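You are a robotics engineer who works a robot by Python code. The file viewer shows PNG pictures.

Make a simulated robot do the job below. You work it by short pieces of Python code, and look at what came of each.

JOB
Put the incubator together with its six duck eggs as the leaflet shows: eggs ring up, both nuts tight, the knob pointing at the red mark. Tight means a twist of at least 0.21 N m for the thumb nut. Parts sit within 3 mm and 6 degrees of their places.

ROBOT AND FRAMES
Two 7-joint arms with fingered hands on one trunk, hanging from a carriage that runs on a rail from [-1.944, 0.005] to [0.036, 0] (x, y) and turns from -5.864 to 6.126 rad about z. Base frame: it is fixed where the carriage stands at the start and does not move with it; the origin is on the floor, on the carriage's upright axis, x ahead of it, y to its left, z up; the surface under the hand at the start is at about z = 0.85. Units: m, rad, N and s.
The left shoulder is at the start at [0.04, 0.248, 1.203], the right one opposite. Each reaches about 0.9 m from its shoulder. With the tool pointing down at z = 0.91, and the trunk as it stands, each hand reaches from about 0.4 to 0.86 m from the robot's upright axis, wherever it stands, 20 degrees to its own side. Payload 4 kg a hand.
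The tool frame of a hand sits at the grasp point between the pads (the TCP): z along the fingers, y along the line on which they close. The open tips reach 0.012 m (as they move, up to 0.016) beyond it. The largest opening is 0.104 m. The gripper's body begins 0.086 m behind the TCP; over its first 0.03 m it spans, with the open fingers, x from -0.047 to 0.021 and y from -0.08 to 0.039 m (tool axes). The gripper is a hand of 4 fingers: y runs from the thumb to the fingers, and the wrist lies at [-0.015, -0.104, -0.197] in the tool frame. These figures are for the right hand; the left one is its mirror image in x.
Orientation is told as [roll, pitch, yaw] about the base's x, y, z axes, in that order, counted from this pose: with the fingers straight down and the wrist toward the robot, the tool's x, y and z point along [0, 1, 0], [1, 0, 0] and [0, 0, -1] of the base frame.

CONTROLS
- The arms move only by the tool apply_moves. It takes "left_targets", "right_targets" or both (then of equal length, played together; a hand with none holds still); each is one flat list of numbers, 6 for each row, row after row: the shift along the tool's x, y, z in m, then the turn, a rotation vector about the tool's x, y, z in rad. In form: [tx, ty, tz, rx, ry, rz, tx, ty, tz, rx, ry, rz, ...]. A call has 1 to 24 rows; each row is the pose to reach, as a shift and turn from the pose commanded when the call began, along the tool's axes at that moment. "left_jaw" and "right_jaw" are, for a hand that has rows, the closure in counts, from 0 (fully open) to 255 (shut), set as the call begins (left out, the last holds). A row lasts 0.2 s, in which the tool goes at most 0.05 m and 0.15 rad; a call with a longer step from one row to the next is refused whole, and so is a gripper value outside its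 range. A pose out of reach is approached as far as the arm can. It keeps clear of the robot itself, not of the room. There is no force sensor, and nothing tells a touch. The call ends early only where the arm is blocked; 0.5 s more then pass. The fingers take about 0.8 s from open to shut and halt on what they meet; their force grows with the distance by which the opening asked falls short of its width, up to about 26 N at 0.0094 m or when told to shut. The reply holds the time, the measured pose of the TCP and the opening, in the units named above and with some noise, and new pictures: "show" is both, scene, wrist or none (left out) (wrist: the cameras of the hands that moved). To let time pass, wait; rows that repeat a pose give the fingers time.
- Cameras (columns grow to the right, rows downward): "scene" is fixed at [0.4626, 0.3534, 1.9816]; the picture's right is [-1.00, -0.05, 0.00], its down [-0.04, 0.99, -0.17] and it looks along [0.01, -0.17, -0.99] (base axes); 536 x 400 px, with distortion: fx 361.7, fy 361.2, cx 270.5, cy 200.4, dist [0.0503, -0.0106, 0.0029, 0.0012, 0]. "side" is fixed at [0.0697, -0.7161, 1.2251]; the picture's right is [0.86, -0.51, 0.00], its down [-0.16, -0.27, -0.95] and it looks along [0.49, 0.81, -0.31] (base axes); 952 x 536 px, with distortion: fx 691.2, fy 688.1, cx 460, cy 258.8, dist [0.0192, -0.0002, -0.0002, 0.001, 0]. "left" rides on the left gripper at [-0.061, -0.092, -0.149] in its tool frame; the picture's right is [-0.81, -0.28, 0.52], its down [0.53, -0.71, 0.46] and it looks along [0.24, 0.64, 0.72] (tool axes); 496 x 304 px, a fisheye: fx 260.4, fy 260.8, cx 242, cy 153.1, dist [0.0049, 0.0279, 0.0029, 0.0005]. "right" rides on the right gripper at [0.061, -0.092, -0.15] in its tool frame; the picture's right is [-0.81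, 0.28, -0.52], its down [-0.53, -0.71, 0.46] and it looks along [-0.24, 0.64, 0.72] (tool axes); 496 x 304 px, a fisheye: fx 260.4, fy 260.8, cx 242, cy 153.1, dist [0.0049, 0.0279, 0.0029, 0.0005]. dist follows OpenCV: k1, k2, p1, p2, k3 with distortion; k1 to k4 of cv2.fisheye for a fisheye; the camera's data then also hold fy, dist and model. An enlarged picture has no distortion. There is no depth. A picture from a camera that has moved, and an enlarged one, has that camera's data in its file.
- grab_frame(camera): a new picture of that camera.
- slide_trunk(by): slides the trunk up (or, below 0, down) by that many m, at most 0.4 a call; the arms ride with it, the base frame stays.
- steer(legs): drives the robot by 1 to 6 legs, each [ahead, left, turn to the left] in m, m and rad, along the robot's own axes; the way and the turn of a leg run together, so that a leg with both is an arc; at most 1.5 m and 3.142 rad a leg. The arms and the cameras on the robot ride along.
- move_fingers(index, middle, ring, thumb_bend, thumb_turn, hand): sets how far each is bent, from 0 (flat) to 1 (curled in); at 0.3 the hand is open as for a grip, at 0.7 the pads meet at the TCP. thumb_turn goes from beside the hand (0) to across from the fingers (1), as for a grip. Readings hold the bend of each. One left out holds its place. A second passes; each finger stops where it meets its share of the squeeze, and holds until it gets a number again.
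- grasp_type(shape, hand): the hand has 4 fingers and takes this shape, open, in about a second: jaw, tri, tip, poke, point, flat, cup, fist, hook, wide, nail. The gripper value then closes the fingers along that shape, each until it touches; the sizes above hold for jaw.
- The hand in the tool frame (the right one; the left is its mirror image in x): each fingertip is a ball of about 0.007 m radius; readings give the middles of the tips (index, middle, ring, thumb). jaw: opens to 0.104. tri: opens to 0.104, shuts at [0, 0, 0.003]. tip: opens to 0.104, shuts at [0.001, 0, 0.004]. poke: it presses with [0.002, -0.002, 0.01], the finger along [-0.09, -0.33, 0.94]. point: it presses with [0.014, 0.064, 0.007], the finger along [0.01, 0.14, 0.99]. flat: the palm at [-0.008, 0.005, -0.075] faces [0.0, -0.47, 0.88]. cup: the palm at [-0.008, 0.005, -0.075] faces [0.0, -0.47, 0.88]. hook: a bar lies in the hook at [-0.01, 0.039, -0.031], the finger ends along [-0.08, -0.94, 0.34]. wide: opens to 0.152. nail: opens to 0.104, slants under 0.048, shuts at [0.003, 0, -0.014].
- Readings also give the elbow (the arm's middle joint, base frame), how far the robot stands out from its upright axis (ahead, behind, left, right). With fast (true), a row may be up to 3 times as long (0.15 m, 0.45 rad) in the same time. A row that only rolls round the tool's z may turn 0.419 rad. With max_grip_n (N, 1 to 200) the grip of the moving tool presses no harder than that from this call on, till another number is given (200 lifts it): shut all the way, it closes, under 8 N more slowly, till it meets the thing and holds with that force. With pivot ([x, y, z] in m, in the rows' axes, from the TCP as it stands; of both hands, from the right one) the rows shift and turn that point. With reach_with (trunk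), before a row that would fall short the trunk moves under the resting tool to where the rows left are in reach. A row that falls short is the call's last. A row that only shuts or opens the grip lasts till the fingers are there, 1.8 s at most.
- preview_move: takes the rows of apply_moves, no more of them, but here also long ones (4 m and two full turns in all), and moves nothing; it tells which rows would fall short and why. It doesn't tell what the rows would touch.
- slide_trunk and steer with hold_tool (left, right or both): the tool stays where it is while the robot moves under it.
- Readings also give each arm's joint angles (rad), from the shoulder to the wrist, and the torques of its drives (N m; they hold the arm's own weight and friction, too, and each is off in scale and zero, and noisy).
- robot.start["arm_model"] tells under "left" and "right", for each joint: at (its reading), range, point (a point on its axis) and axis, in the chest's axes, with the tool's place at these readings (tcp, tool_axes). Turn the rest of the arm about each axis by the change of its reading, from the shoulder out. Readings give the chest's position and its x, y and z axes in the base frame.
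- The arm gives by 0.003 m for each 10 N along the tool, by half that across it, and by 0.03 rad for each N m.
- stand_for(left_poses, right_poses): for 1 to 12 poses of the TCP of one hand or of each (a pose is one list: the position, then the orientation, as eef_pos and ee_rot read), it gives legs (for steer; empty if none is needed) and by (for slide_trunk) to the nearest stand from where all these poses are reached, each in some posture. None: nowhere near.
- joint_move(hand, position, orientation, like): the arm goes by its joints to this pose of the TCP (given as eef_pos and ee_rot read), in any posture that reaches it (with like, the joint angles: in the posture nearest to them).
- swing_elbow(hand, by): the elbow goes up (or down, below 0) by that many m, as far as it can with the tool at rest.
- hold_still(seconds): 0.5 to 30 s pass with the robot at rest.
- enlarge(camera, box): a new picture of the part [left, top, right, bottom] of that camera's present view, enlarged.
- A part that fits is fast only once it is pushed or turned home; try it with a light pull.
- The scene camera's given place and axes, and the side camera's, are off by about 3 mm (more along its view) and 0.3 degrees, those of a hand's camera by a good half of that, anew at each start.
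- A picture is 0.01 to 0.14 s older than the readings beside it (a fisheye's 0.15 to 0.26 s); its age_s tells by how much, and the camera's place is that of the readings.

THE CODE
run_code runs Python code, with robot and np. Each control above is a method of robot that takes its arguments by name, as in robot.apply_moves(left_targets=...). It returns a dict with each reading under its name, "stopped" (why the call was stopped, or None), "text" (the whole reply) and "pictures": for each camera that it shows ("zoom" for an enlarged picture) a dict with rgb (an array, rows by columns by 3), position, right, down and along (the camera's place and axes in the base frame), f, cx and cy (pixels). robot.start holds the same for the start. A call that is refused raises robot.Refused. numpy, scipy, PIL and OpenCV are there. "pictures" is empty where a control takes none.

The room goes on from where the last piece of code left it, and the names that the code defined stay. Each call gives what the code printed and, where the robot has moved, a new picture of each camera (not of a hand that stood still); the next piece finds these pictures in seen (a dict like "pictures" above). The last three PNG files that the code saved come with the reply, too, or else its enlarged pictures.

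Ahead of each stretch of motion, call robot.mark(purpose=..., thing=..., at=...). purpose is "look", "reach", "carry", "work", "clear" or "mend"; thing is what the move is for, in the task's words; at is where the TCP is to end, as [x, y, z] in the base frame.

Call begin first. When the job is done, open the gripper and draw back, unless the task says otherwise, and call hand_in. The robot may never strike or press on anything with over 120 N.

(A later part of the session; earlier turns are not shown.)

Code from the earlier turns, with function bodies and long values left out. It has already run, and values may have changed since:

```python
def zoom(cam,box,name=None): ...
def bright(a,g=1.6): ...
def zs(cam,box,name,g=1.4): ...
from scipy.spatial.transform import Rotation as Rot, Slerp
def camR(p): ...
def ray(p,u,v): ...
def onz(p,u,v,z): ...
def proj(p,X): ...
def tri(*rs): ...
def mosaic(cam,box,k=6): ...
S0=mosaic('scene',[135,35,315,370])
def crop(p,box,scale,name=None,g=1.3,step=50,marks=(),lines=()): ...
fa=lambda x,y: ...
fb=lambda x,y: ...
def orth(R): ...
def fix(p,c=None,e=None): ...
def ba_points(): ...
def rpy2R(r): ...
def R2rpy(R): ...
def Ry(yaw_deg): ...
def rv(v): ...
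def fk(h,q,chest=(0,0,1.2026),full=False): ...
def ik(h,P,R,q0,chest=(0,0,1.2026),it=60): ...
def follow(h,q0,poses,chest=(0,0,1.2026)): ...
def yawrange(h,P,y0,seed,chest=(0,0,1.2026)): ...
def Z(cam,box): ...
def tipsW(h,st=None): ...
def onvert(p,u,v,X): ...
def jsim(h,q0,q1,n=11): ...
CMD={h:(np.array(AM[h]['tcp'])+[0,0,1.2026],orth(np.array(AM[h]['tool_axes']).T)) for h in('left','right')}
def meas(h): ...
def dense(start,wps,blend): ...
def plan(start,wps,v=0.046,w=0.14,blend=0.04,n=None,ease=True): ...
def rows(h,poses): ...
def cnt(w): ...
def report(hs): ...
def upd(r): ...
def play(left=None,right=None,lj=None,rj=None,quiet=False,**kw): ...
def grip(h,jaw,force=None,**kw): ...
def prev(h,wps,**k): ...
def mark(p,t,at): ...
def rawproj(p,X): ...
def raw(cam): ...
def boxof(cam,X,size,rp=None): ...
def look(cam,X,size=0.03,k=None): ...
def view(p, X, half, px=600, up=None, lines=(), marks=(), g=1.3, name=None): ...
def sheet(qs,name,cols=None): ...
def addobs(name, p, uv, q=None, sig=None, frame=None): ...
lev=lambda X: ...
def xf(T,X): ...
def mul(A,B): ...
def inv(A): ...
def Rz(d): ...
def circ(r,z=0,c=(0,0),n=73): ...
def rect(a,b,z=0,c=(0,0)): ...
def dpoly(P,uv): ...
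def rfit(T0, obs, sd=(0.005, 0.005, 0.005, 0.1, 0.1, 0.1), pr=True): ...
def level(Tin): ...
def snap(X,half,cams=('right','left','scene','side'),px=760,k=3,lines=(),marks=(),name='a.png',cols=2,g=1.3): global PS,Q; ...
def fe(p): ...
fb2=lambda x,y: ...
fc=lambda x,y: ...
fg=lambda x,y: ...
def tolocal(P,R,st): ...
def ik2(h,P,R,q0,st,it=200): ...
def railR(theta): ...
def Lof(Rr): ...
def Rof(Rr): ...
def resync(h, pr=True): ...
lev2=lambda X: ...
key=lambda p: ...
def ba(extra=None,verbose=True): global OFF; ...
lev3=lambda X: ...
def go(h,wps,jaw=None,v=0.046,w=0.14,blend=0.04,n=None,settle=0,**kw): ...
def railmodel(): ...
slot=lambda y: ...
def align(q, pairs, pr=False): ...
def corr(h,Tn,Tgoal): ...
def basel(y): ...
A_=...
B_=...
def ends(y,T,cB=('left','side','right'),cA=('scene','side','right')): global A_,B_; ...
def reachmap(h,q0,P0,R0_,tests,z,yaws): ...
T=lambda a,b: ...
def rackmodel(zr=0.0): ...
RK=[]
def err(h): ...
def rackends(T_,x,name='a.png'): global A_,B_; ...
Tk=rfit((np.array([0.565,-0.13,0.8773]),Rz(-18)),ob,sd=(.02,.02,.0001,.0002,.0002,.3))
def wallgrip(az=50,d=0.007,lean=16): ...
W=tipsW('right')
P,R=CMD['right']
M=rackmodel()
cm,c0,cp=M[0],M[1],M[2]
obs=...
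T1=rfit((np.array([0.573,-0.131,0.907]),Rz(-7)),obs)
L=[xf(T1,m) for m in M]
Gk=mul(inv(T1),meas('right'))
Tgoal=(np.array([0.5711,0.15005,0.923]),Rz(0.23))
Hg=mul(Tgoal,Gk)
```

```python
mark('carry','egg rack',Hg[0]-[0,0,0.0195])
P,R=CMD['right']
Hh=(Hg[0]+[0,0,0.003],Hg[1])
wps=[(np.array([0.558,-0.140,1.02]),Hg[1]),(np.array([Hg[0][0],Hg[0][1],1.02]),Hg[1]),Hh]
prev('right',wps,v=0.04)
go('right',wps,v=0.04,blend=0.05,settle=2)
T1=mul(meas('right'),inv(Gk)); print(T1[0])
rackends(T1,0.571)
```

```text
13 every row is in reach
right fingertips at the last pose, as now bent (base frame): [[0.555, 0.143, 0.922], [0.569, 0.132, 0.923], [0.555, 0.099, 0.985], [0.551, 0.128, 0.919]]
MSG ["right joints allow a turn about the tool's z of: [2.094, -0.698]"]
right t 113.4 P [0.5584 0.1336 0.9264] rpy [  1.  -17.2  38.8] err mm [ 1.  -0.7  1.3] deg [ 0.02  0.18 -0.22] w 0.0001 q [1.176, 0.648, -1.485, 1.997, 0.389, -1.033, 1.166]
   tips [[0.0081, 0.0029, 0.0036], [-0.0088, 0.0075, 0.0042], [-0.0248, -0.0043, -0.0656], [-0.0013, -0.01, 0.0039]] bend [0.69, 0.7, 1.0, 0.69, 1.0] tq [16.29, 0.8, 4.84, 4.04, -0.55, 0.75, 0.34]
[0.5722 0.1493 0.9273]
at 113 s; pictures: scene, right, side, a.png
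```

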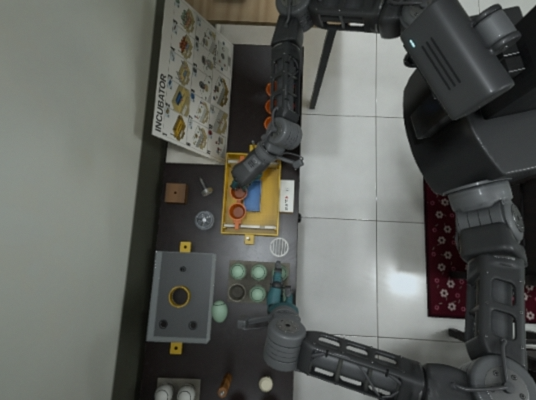

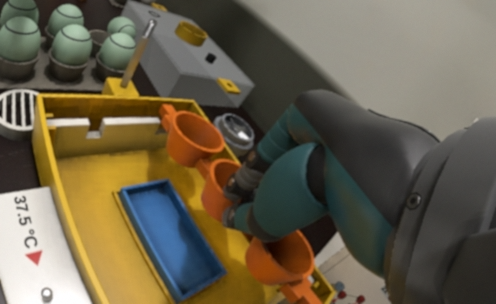

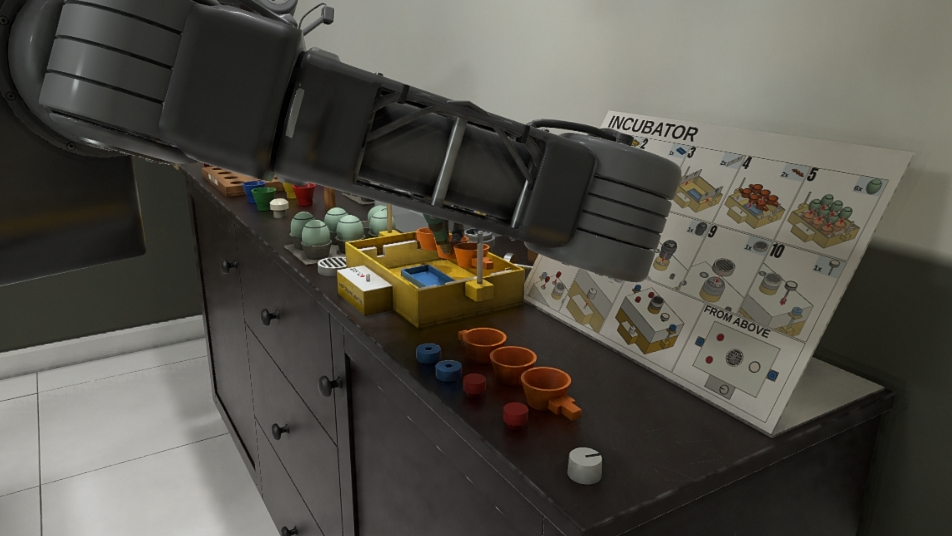

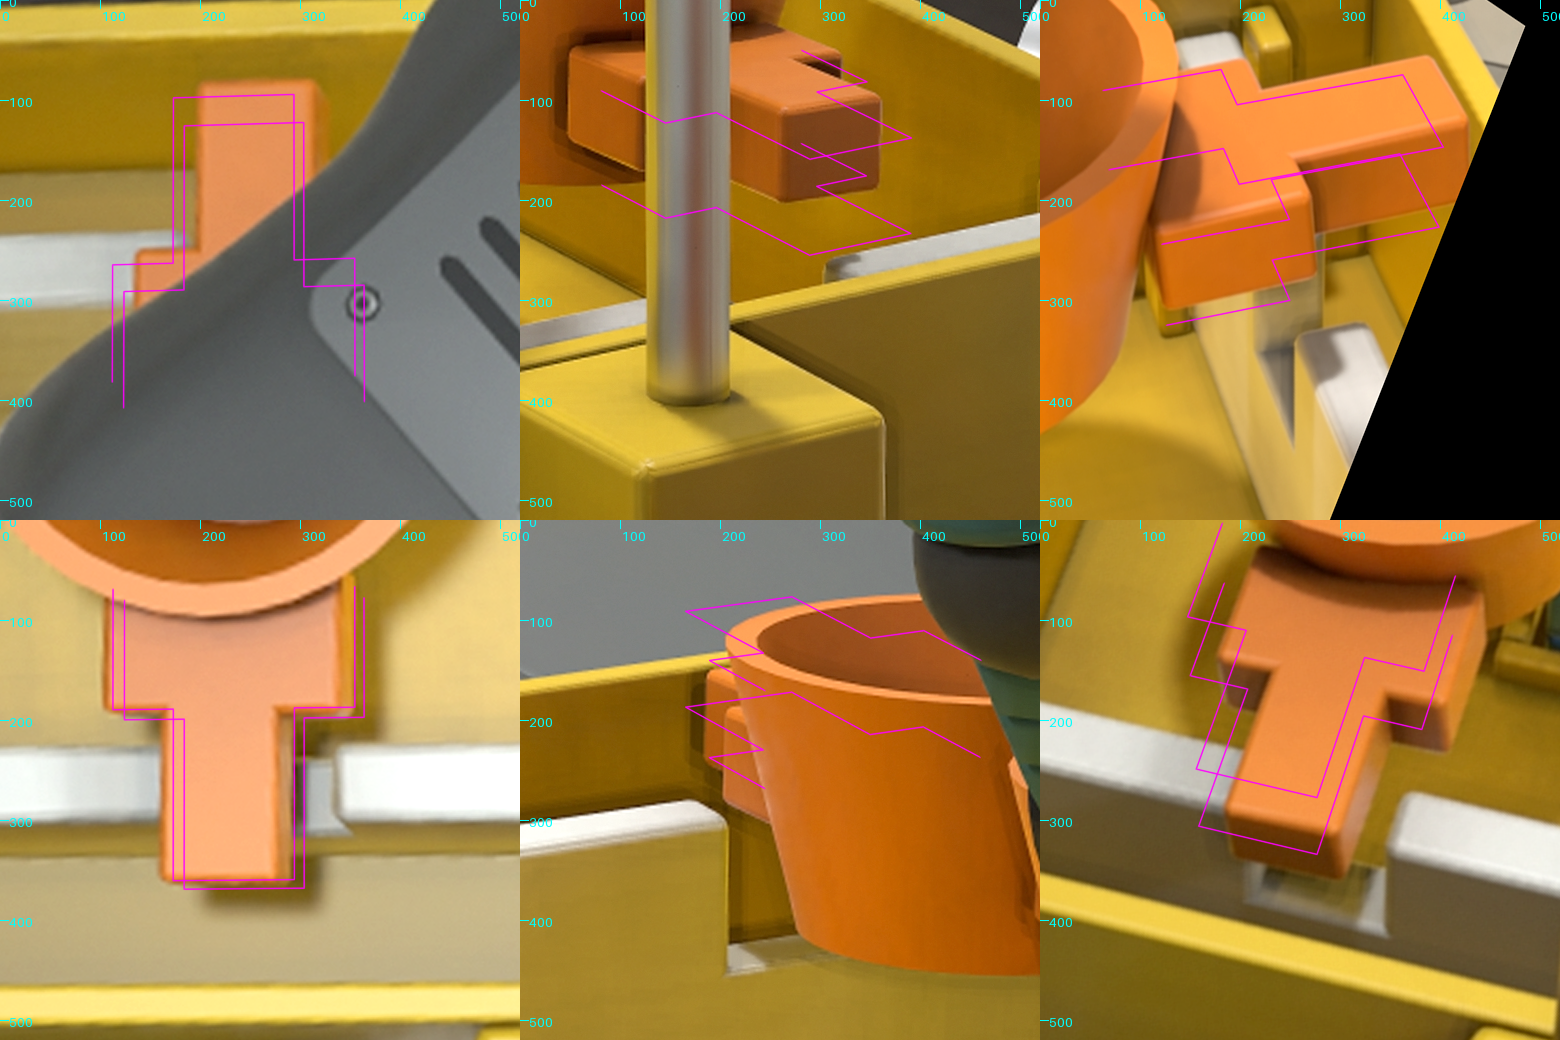

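```python
zt,zb=-.012,-.022
obs=[(A_['scene'],(199,82),(.006,-.112,zt)),(A_['scene'],(315,80),(-.006,-.112,zt)),(A_['scene'],(136,250),(.012,-.095,zt)),
(A_['side'],(257,107),(-.006,-.112,zt)),(A_['side'],(360,93),(.006,-.112,zt)),(A_['side'],(260,203),(-.006,-.112,zb)),(A_['side'],(360,189),(.006,-.112,zb)),
(A_['right'],(390,56),(.006,-.112,zt)),(A_['right'],(428,122),(-.006,-.112,zt)),(A_['right'],(269,180),(-.012,-.095,zt)),
(B_['scene'],(162,360),(.006,.112,zt)),(B_['scene'],(276,360),(-.006,.112,zt)),(B_['scene'],(105,189),(.012,.095,zt)),(B_['scene'],(337,188),(-.012,.095,zt)),
(B_['side'],(204,193),(-.012,.095,zt)),(B_['side'],(204,285),(-.012,.095,zb)),(B_['side'],(205,120),M[2]),(B_['side'],(380,75),M[2])]
T2=rfit(T1,obs)
for y in(-.1,.1): print(xf(T2,[0,y,zb]))
L=[xf(T2,m) for m in M]
snap(T2[0],0.12,cams=('right','scene','side','left'),k=3,px=760,cols=2,name='b.png',lines=L)
```

```text
fit [0.5723 0.1494 0.9268] rot [-3.2  3.8 -1.6] res mm [ 0.3 -0.5  0.7 -0.6  0.3 -0.4  0.4 -0.1  0.5 -0.  -0.2  0.2  0.1  0.2 -0.9 -0.6 -0.8 -0.5 -1.   1.2 -0.2 -0.2  0.3 -0.1 -0.1 -0.3  0.5  0.1  0.2 -0.5 -0.2
  0.1  0.4  0.3]
[0.5683 0.0484 0.9104]
[0.5732 0.2481 0.8993]
at 113 s; pictures: b.png
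```

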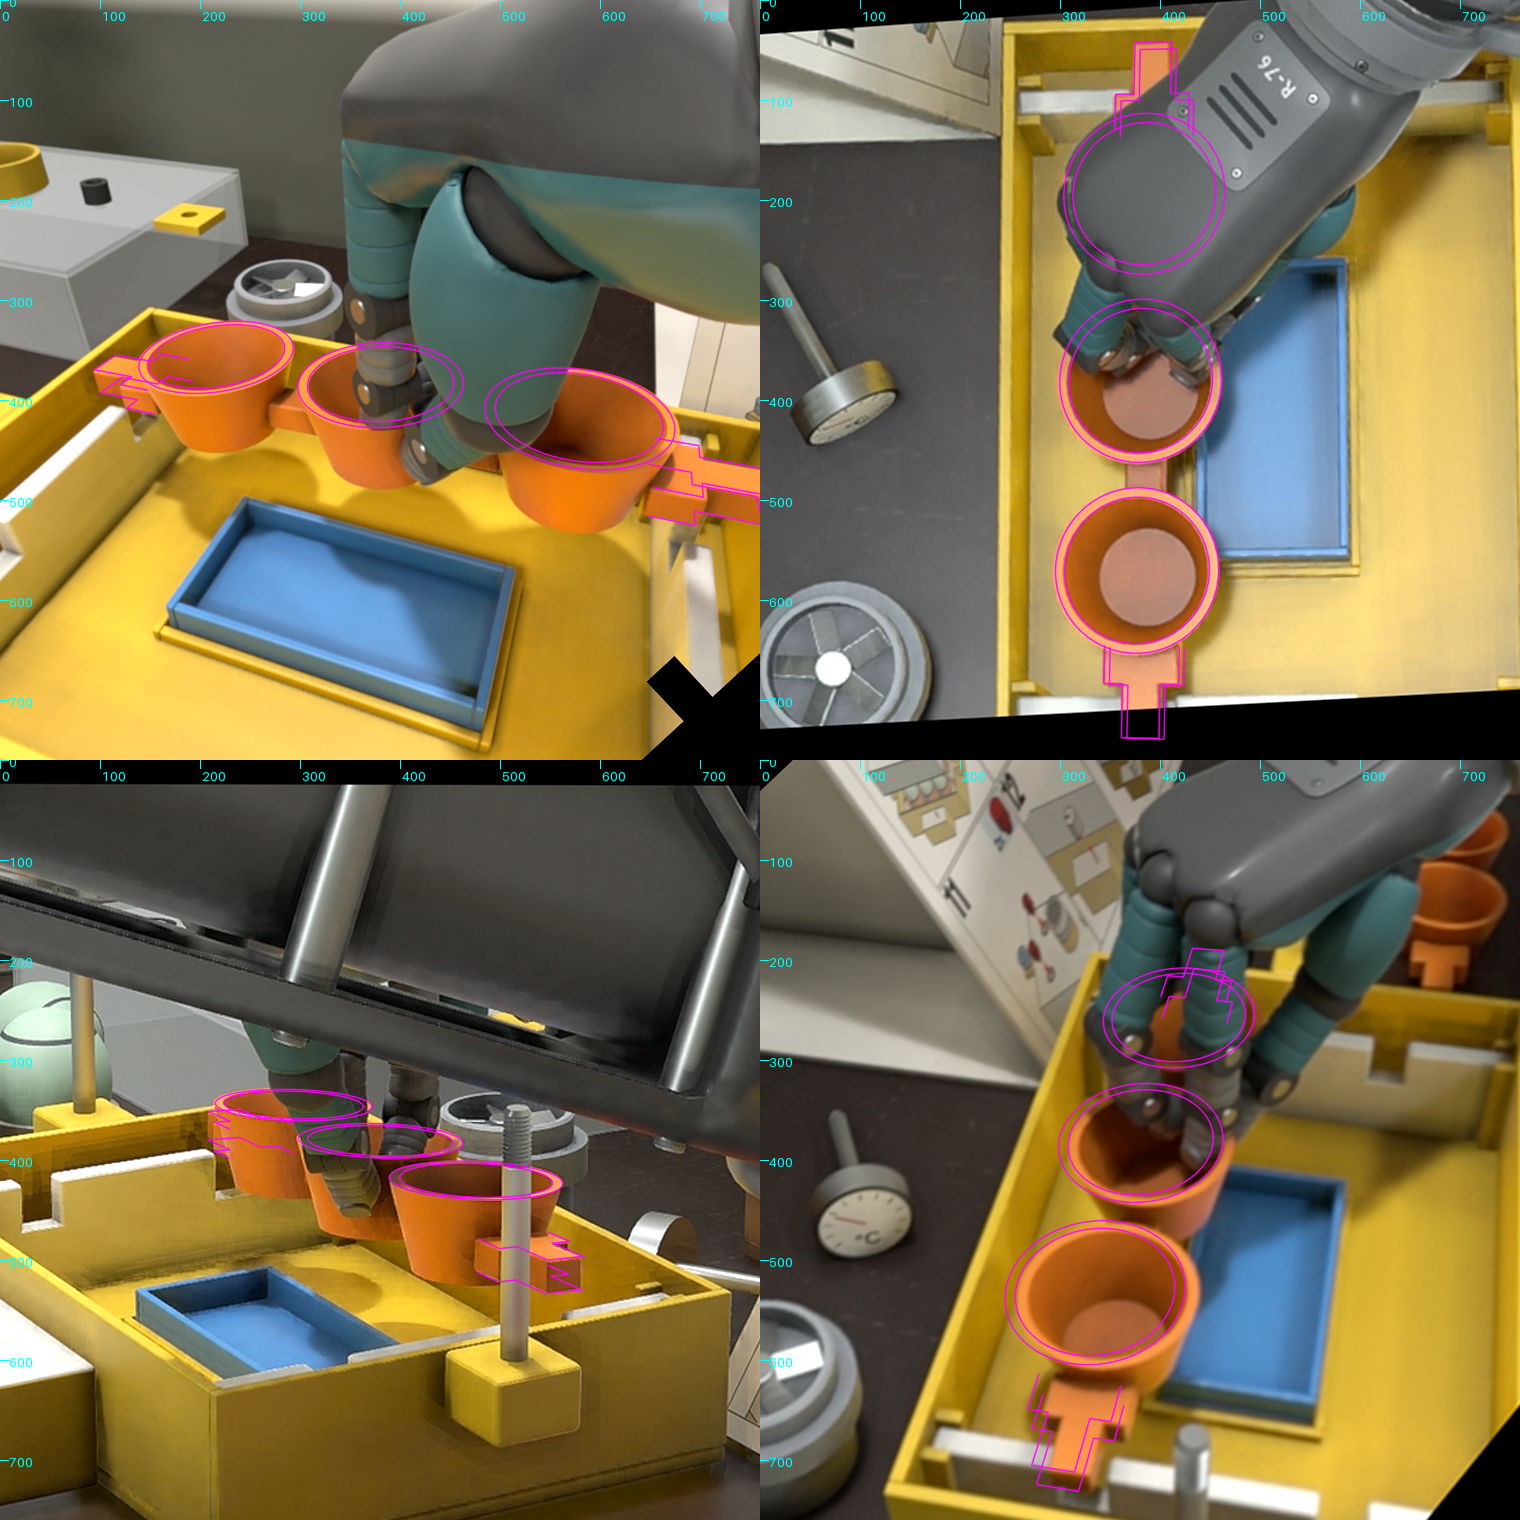

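```python
Tgoal=(np.array([0.5711,0.15005,0.9225]),Rz(0.23))
Gk=mul(inv(T2),meas('right'))
N=corr('right',T2,Tgoal)
go('right',[N],v=0.01,w=0.05,settle=2)
T1=mul(meas('right'),inv(Gk)); print(T1[0],Rot.from_matrix(T1[1]).as_euler('xyz',degrees=True))
rackends(T1,0.571)
```

```text
move mm [-0.5  0.3 -6.1] rpy [  0.8 -22.3  40.8]
MSG ["right joints allow a turn about the tool's z of: [2.094, -1.047]"]
right t 114.7 P [0.5565 0.1353 0.9178] rpy [  0.6 -22.2  41.1] err mm [-0.4  0.7 -1.1] deg [-0.17 -0.11  0.18] w 0.0001 q [1.117, 0.677, -1.491, 2.016, 0.237, -0.955, 1.204]
   tips [[0.0081, 0.0029, 0.0036], [-0.0088, 0.0075, 0.0042], [-0.0248, -0.0043, -0.0656], [-0.0013, -0.01, 0.0039]] bend [0.69, 0.7, 1.0, 0.69, 1.0] tq [16.23, 0.05, 4.73, 4.63, -0.51, 0.55, 0.41]
[0.5697 0.1516 0.92  ] [-0.2006 -0.2975  0.6187]
at 115 s; pictures: scene, right, side, a.png
```

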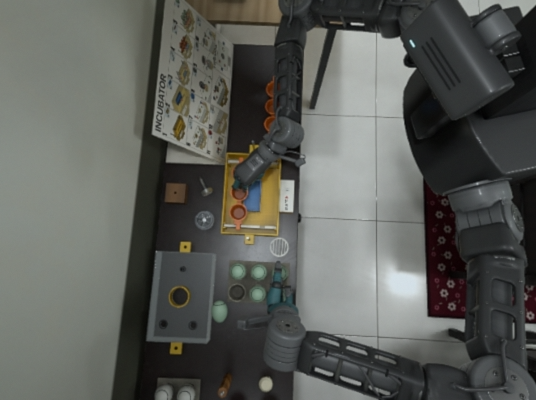

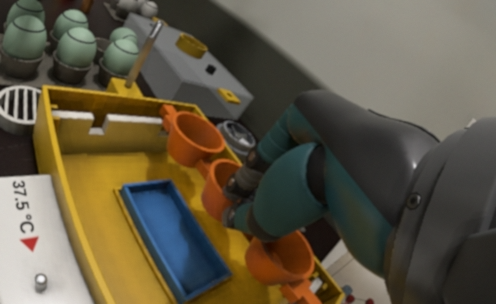

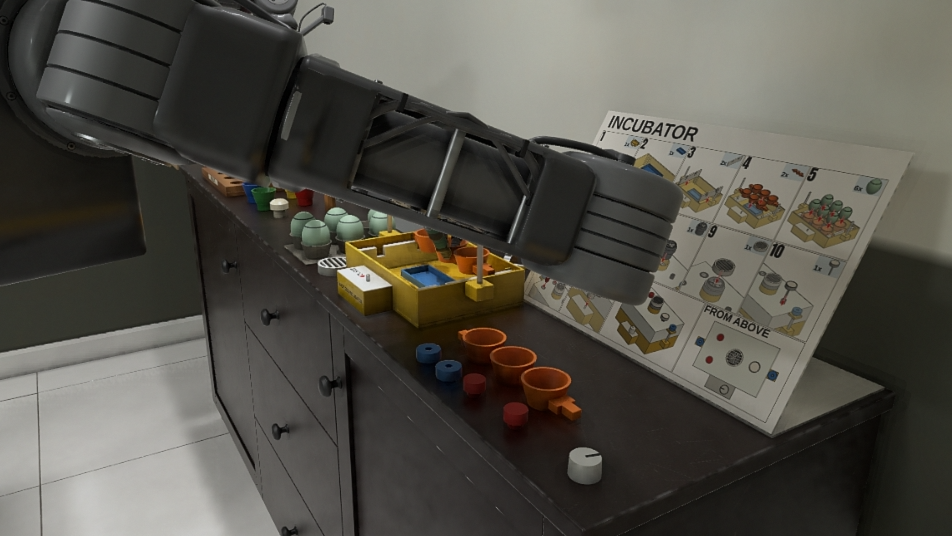

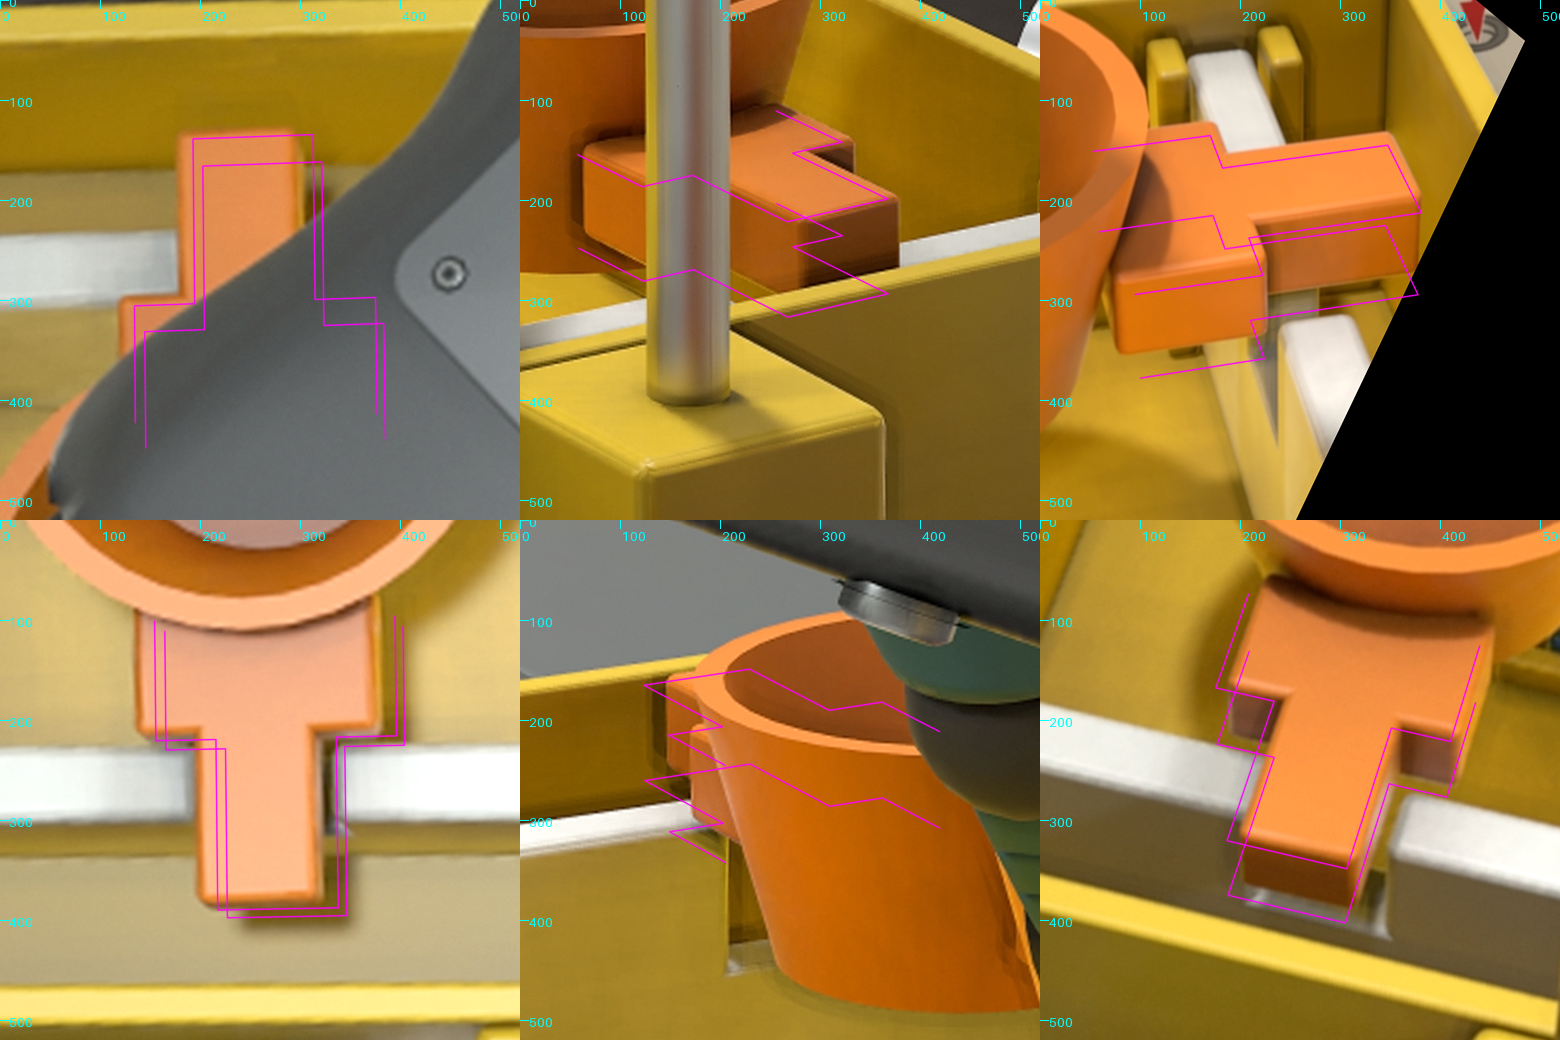

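```python
obs=[(A_['scene'],(177,131),(.006,-.112,zt)),(A_['scene'],(295,128),(-.006,-.112,zt)),(A_['scene'],(118,298),(.012,-.095,zt)),
(A_['side'],(281,217),(-.006,-.112,zt)),(A_['side'],(379,197),(.006,-.112,zt)),(A_['side'],(333,138),(.012,-.095,zt)),
(A_['right'],(352,131),(.006,-.112,zt)),(A_['right'],(380,190),(-.006,-.112,zt)),(A_['right'],(225,247),(-.012,-.095,zt)),
(B_['scene'],(197,378),(.006,.112,zt)),(B_['scene'],(315,376),(-.006,.112,zt)),(B_['scene'],(137,209),(.012,.095,zt)),(B_['scene'],(375,206),(-.012,.095,zt)),
(B_['side'],(147,158),(-.006,.112,zt)),(B_['side'],(171,207),(-.012,.095,zt)),(B_['side'],(171,296),(-.012,.095,zb)),(B_['side'],(176,155),M[2]),(B_['side'],(350,232),M[2])]
T2=rfit(T1,obs)
for y in(-.1,.1): print(xf(T2,[0,y,zb]))
```

```text
fit [0.5717 0.1508 0.9207] rot [-0.2  1.1  0.5] res mm [ 0.1 -0.1  0.2 -0.3  0.1 -0.1  0.2 -0.5  0.5 -0.5  0.5 -0.1 -0.1  0.1  0.4  0.6  0.2  0.9 -0.1  0.3  0.1  0.3 -0.2  0.3 -0.   0.1 -0.2 -0.1 -0.1 -0.2 -0.2
  0.5  0.3  0.5]
[0.5721 0.0507 0.899 ]
[0.5705 0.2507 0.8983]
at 115 s; pictures: none, as the robot has not moved
```

```python
Gk=mul(inv(T2),meas('right'))
P,R=CMD['right']
go('right',[(P+[-0.0003,-0.0005,-0.0165],R)],v=0.006,settle=1)
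T1=mul(meas('right'),inv(Gk)); print(T1[0],Rot.from_matrix(T1[1]).as_euler('xyz',degrees=True))
rackends((np.array([0.5711,0.15005,0.9035]),Rz(0.23)),0.571)
```

```text
MSG ["right joints allow a turn about the tool's z of: [1.571, -1.047]"]
right t 116.1 P [0.5573 0.1338 0.9017] rpy [  0.6 -22.3  41.1] err mm [ 0.7 -0.3 -0.7] deg [-0.09 -0.19  0.18] w 0.0001 q [1.096, 0.67, -1.511, 1.991, 0.194, -0.929, 1.229]
   tips [[0.0101, 0.003, 0.0042], [-0.0078, 0.0054, 0.0041], [-0.0248, -0.0043, -0.0656], [-0.0013, -0.01, 0.0039]] bend [0.68, 0.7, 1.0, 0.69, 1.0] tq [16.02, 0.73, 4.48, 4.46, -0.51, 0.67, 0.41]
[0.5725 0.1493 0.9046] [-0.1424  0.9727  0.4553]
at 116 s; pictures: scene, right, side, a.png
```

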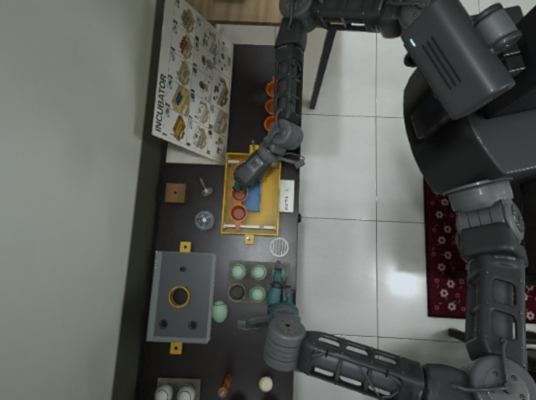

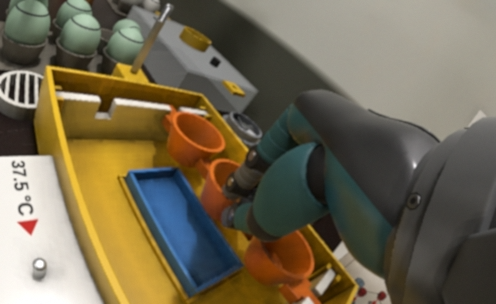

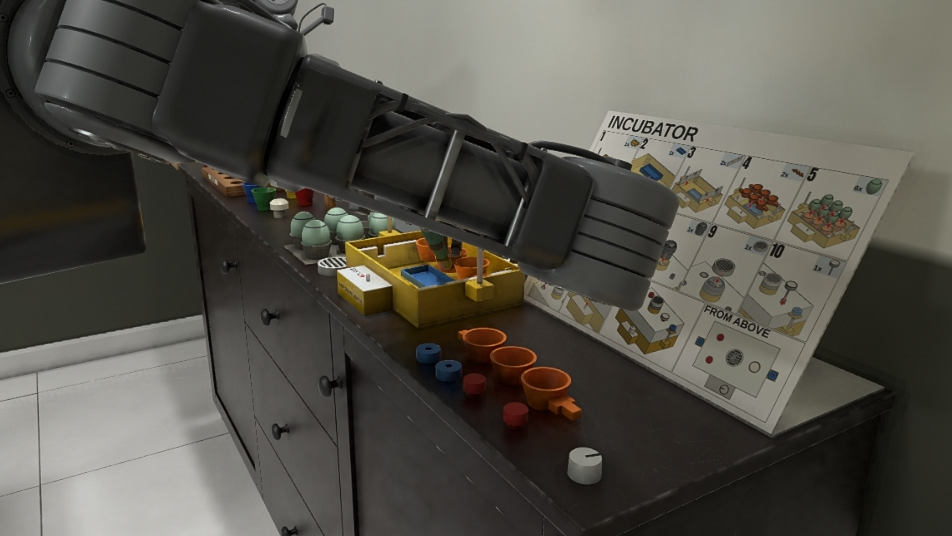

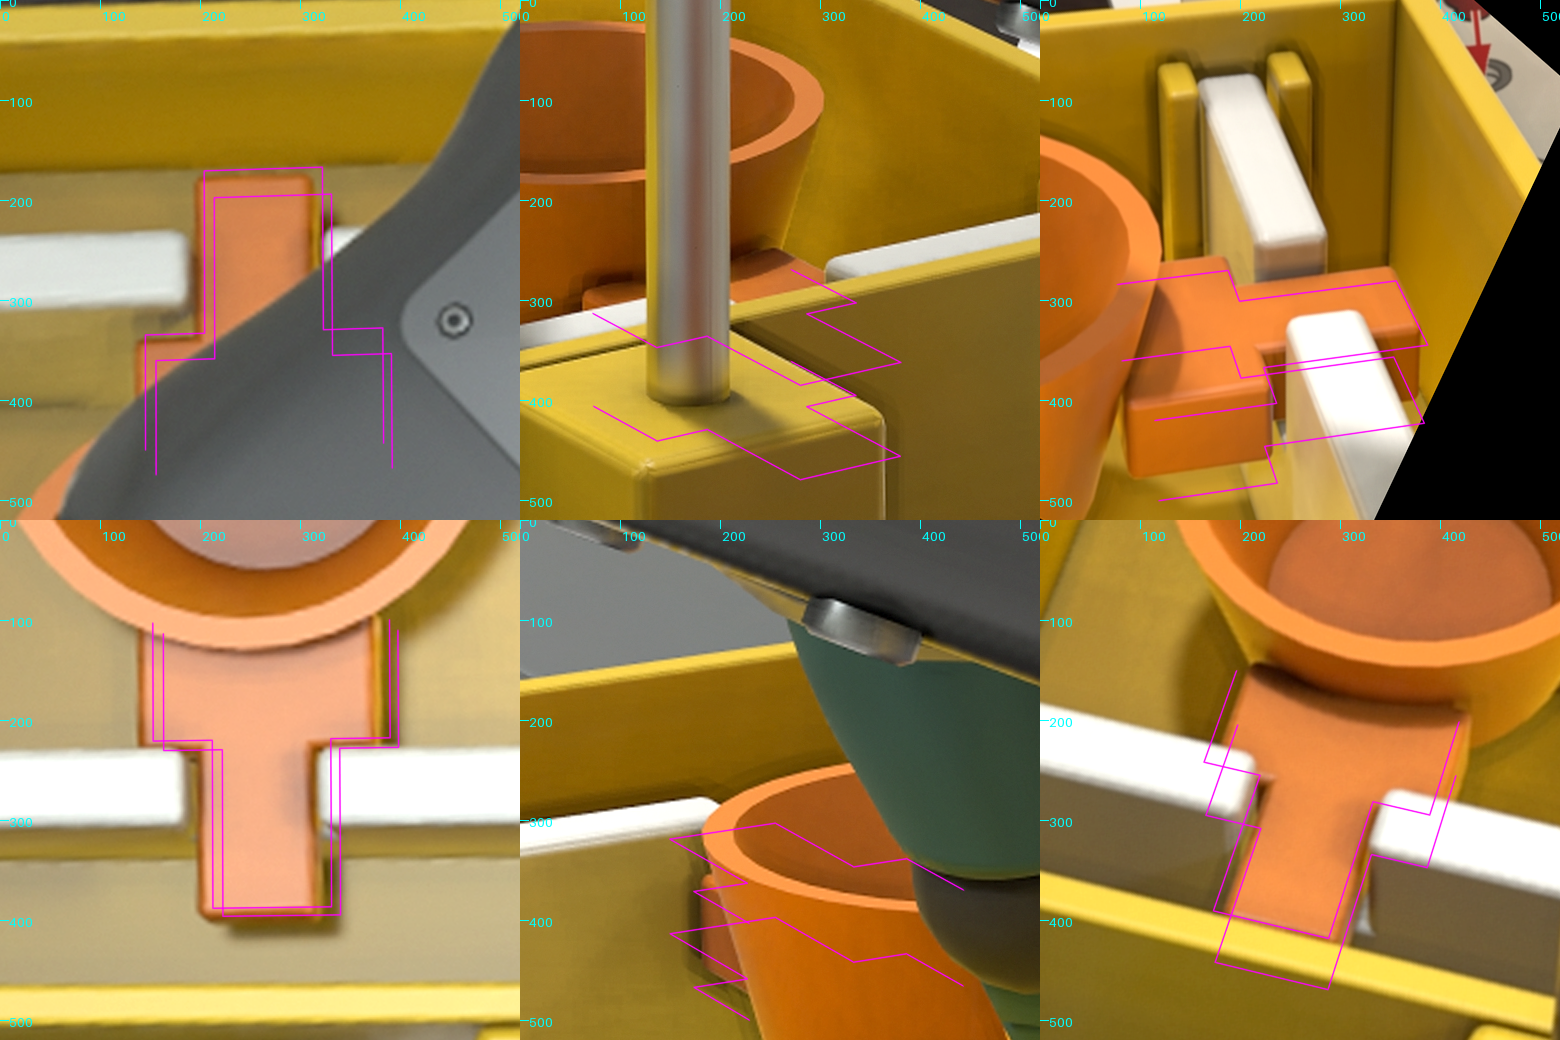

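```python
Tn=RK[0]; print(Tn)
snap(Tn[0],0.12,cams=('scene','side'),k=3,px=700,cols=2,name='b.png',lines=[xf(Tn,m) for m in M])
P,R=CMD['right']
for az in(42,50,58):
    Gn=wallgrip(az=az,d=0.008,lean=17); Hn=mul(Tn,Gn); pre=(Hn[0]-0.022*Hn[1][:,2],Hn[1])
    wps=[(P-0.03*R[:,2],R),(np.array([0.53,0.11,1.01]),R),(np.array([0.47,-0.10,1.01]),Hn[1]),(pre[0]-0.02*Hn[1][:,2],Hn[1]),pre,Hn]
    print(az,Hn[0]); prev('right',wps)
print(robot.start['arm_model']['right'])
```

```text
(array([ 0.4809, -0.1457,  0.8774]), array([[ 1.    ,  0.0005,  0.    ],
       [-0.0005,  1.    , -0.    ],
       [-0.    ,  0.    ,  1.    ]]))
42 [ 0.4648 -0.1603  0.8736]
12 right hand would fall short: row 6, 7, 8, 9, 10, 11, 12 (row 6: joint 4 at its end (1 is at the shoulder); short by 0.009 m and 0.0 rad; another posture of the arm reaches the last pose; with reach_with the robot looks for a place from which the rows are in reach)
right fingertips at the last pose, as now bent (base frame): [[0.462, -0.151, 0.871], [0.475, -0.162, 0.871], [0.464, -0.194, 0.935], [0.459, -0.167, 0.868]]
50 [ 0.4669 -0.1624  0.8736]
12 right hand would fall short: row 7, 8, 9, 10 (row 7: joint 4 at its end (1 is at the shoulder); short by 0.035 m and 0.017 rad; another posture of the arm reaches the last pose; with reach_with the robot looks for a place from which the rows are in reach)
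right fingertips at the last pose, as now bent (base frame): [[0.463, -0.153, 0.87], [0.478, -0.162, 0.871], [0.471, -0.196, 0.935], [0.462, -0.17, 0.868]]
58 [ 0.4694 -0.1641  0.8736]
12 every row is in reach
right fingertips at the last pose, as now bent (base frame): [[0.464, -0.156, 0.87], [0.48, -0.162, 0.871], [0.479, -0.197, 0.935], [0.466, -0.172, 0.868]]
{'at': [1.80624, 0.39584, -1.39522, 1.41511, -1.94447, 1.52245, -2.14658], 'range': [[-1.15192, 2.96706], [-0.40143, 2.56563], [-2.56563, 2.56563], [0.03491, 2.51327], [-2.86234, 2.86234], [-2.00713, 2.00713], [-3.00197, 3.00197]], 'point': [[0.04, -0.1765, 0.0], [0.04, -0.2483, 0.0], [0.1273, -0.2858, 0.021], [0.3412, -0.3454, 0.0778], [0.4191, -0.2672, 0.1156], [0.5299, -0.067, 0.1846], [0.563, -0.067, 0.1406]], 'axis': [[0.0, -1.0, 0.0], [0.2332, 0.0, -0.9724], [0.8973, -0.3855, 0.2152], [-0.2951, -0.1611, 0.9418], [0.4636, 0.8377, 0.2886], [-0.6701, 0.5446, -0.5043], [0.6014, 0.0001, -0.7989]], 'slides': [False, False, False, False, False, False, False], 'tcp': [0.6342, -0.052, -0.0127], 'tool_axes': [[0.0, 1.0, 0.0002], [1.0, 0.0, -0.0005], [-0.0005, 0.0002, -1.0]]}
at 116 s; pictures: scene, side, b.png
```

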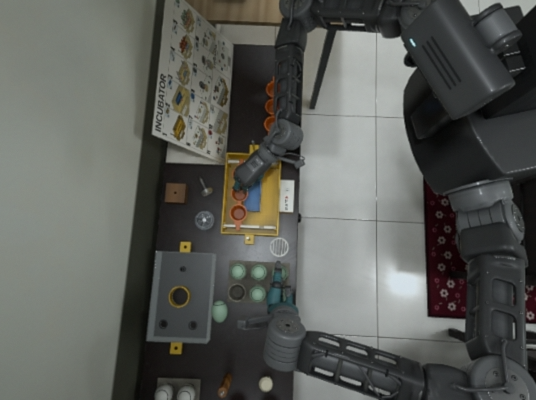

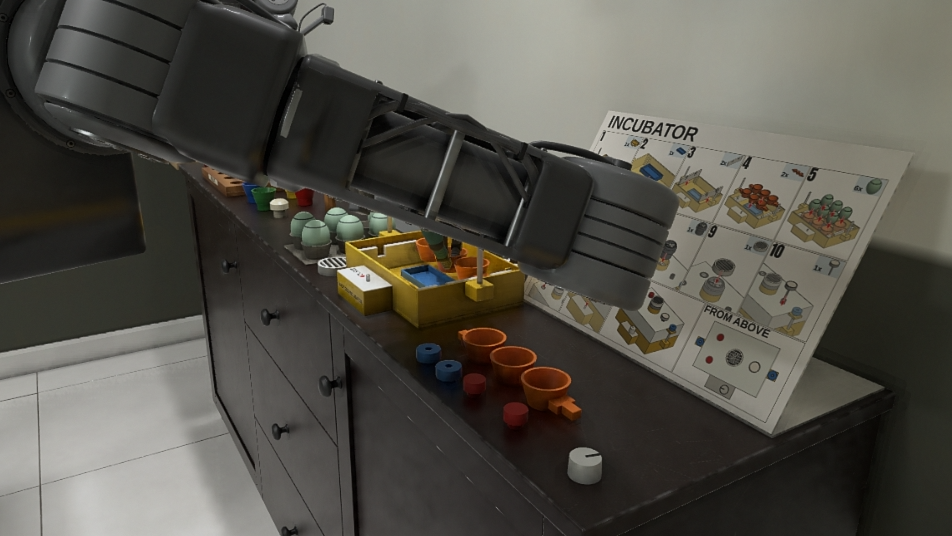

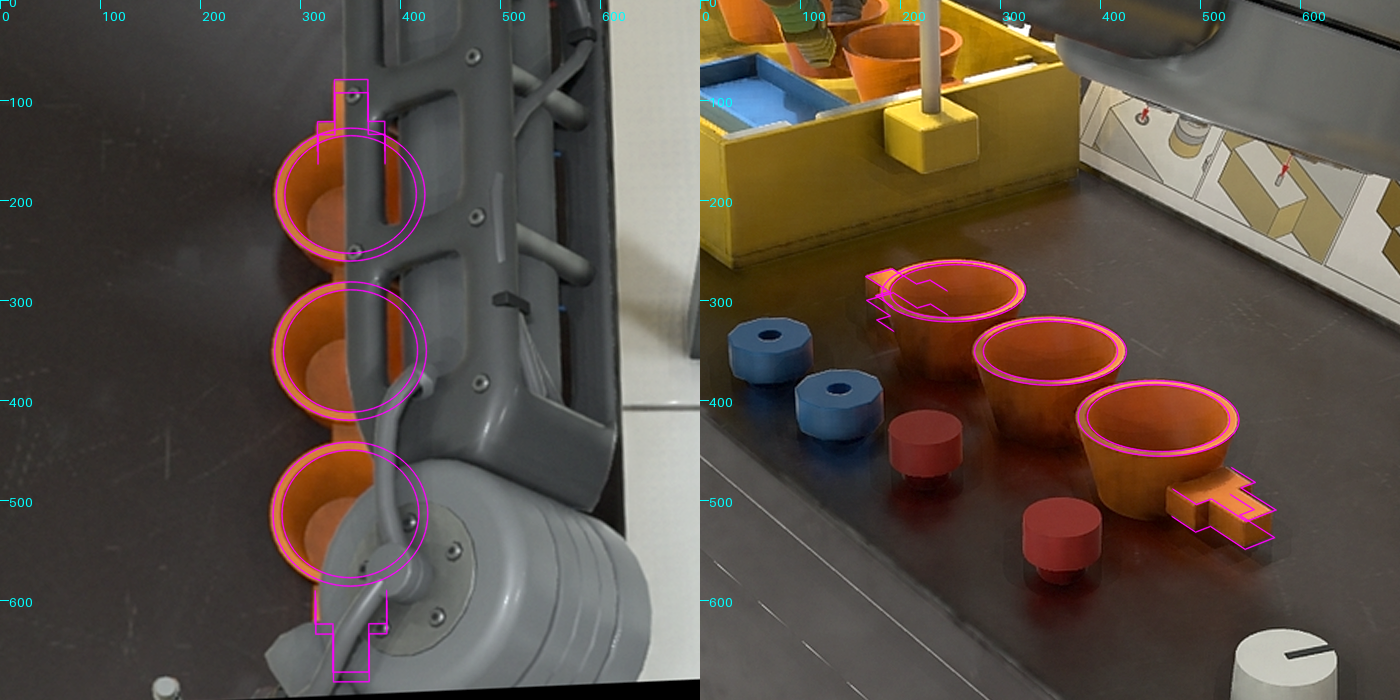

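```python
def reach1(h,q0,P,R,st):
    q=np.array(q0,float); p,r=fk(h,q,(0,0,st[3])); A=Rz(st[2]); P0=A@p+[st[0],st[1],0]; R0=A@r
    for Pi,Ri in plan((P0,R0),[(np.array(P),R)],v=0.08,w=0.3,ease=False): q,e=ik2(h,Pi,Ri,q,st,20)
    return ik2(h,np.array(P),R,q,st,60)
def rmap(h,q0,tests,yaws,st):
    for n,P in tests:
        print(n.ljust(8),' '.join('%4d:%s'%(y,(lambda e:'ok' if e<1e-3 else '%2.0f'%min(99,e*1000))(reach1(h,q0,P,Ry(y),st)[1])) for y in yaws))
qR=[1.1,0.67,-1.5,2.0,0.8,-1.2,1.2]; qLa=[1.1,0.67,1.5,2.0,-0.8,1.2,-1.2]; qLb=[1.1,0.67,1.5,2.0,2.3,-1.2,1.9]
tl=[('egg1',(.44,.447,.89)),('egg3',(.566,.385,.89)),('lying',(.605,.49,.875)),('cupF',(.571,.09,.915)),('cupN',(.499,.21,.915)),('lid',(.7225,.4595,.92)),('lidput',(.535,.15,1.06)),('nut',(.419,-.06,.865)),('studL',(.535,.29,.98)),('fan',(.675,.238,.89)),('therm',(.68,.14,.87))]
tr=[('nut',(.419,-.06,.865)),('plug',(.4265,-.228,.865)),('knob',(.435,-.322,.865)),('studR',(.534,.01,.98)),('studL',(.535,.29,.98)),('vent',(.577,.23,.98)),('shaft',(.4267,.1326,.905)),('therm',(.68,.14,.87))]
for hd in(0,):
    st=[0.032,0,hd,1.2026]
    print('heading',hd,'left A'); rmap('left',qLa,tl,range(-150,121,30),st)
    print('left B'); rmap('left',qLb,tl,range(-150,121,30),st)
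    print('right'); rmap('right',qR,tr,range(-120,151,30),st)
    for az in(42,50):
        Hn=mul(Tn,wallgrip(az=az,d=0.008,lean=17))
        for dz in(0,.04,.08): print(az,dz,reach1('right',qR,Hn[0]+[0,0,dz],Hn[1],st))
```

```text
heading 0 left A
egg1     -150:ok -120:ok  -90:99  -60:ok  -30:68    0:ok   30:ok   60: 8   90:23  120:10
egg3     -150:ok -120:99  -90:99  -60:99  -30:28    0:ok   30:ok   60:ok   90:ok  120:10
lying    -150:25 -120:15  -90:99  -60:99  -30:78    0:ok   30:ok   60:ok   90:ok  120:ok
cupF     -150:99 -120:99  -90:99  -60:60  -30:ok    0:ok   30:ok   60:ok   90:62  120:76
cupN     -150:99 -120:99  -90:99  -60:40  -30:ok    0:ok   30:ok   60:ok   90:28  120:99
lid      -150:99 -120:99  -90:97  -60:99  -30:99    0:ok   30:ok   60:ok   90:ok  120:24
lidput   -150:99 -120:99  -90:99  -60:50  -30:ok    0:ok   30:ok   60:55   90:99  120:99
nut      -150:99 -120:14  -90:ok  -60:ok  -30:ok    0:ok   30:ok   60:99   90:99  120:99
studL    -150:ok -120:99  -90:99  -60:98  -30:ok    0:ok   30:ok   60:ok   90:14  120:78
fan      -150:99 -120:99  -90:99  -60:96  -30:ok    0:ok   30:ok   60:ok   90:ok  120:ok
therm    -150:99 -120:99  -90:78  -60:99  -30:ok    0:ok   30:ok   60:ok   90:ok  120:19
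left B
egg1     -150:99 -120:99  -90:ok  -60:ok  -30:ok    0:ok   30:ok   60: 8   90:48  120:95
egg3     -150:99 -120:23  -90: 4  -60:ok  -30:ok    0:ok   30:ok   60:43   90:99  120:99
lying    -150:99 -120:70  -90:52  -60:22  -30:ok    0:ok   30:ok   60:27   90:44  120:92
cupF     -150:ok -120:ok  -90:ok  -60:ok  -30:ok    0:ok   30:ok   60:99   90:99  120:99
cupN     -150:ok -120:ok  -90:ok  -60:ok  -30:ok    0:ok   30:ok   60:99   90:99  120:99
lid      -150:99 -120:87  -90:60  -60:13  -30:ok    0:ok   30:ok   60:55   90:67  120:99
lidput   -150:ok -120:ok  -90:ok  -60:ok  -30:ok    0:ok   30:ok   60:99   90:99  120:99
nut      -150:ok -120:ok  -90:ok  -60:ok  -30:ok    0:ok   30:ok   60:99   90:63  120:ok
studL    -150:ok -120:ok  -90:ok  -60:ok  -30:ok    0:ok   30:ok   60:99   90:99  120:99
fan      -150:30 -120: 3  -90:ok  -60:ok  -30:ok    0:ok   30:ok   60:99   90:99  120:99
code10:55: RuntimeWarning: divide by zero encountered in scalar divide
  dq*=min(1,0.25/np.abs(dq).max()); q=np.clip(q+dq,lo,hi)
therm    -150:43 -120: 9  -90:ok  -60:ok  -30:ok    0:ok   30:ok   60:99   90:99  120:99
right
nut      -120:59  -90:44  -60:ok  -30:ok    0:ok   30:ok   60:ok   90:ok  120:ok  150:ok
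plug     -120:75  -90:ok  -60:ok  -30:ok    0:ok   30:ok   60:ok   90:ok  120:ok  150:ok
knob     -120:29  -90:ok  -60:ok  -30:ok    0:ok   30:ok   60:ok   90:ok  120:ok  150:ok
studR    -120:ok  -90:ok  -60:ok  -30:ok    0:ok   30:ok   60:ok   90:ok  120:ok  150:ok
studL    -120:99  -90:99  -60:99  -30:99    0:47   30:ok   60:ok   90:ok  120:33  150:80
vent     -120:99  -90:99  -60:99  -30:49    0:ok   30:ok   60:ok   90:ok  120:17  150:61
shaft    -120:93  -90:23  -60:ok  -30:ok    0:ok   30:ok   60:ok   90:ok  120:ok  150:ok
therm    -120:99  -90:97  -60:58  -30:12    0:ok   30:ok   60:ok   90:22  120:69  150:99
42 0 (array([ 1.0297,  1.3078, -1.5688,  2.2972,  0.4685, -0.448 ,  0.7846]), np.float64(4.743568319425636e-06))
42 0.04 (array([ 1.1062,  1.3495, -1.5344,  2.3598,  0.644 , -0.5009,  0.6869]), np.float64(1.2345819666517754e-05))
42 0.08 (array([ 1.1757,  1.3817, -1.4808,  2.4076,  0.8162, -0.5612,  0.6028]), np.float64(1.0180370949935932e-05))
50 0 (array([ 1.1401,  1.3114, -1.6566,  2.2344,  0.8469, -0.329 ,  0.3687]), np.float64(0.00012491050328529928))
50 0.04 (array([ 1.1857,  1.3536, -1.5924,  2.2946,  1.0096, -0.4019,  0.276 ]), np.float64(0.00011446007242245806))
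50 0.08 (array([ 1.2291,  1.3858, -1.5165,  2.3403,  1.1522, -0.4794,  0.2148]), np.float64(0.00016521261809115172))
at 116 s; pictures: none, as the robot has not moved
```

```python
E_=dict(snap(np.array([0.53,0.43,0.89]),0.13,cams=('scene','side','right'),k=6,px=900,cols=2,name='a.png'))
EP=dict(PS)
E0=view(S0,np.array([0.53,0.43,0.89]),0.13,900)
sheet([E_['scene'],E0,E_['side'],E_['right']],'a.png',2)
```

```text
at 116 s; pictures: a.png
```

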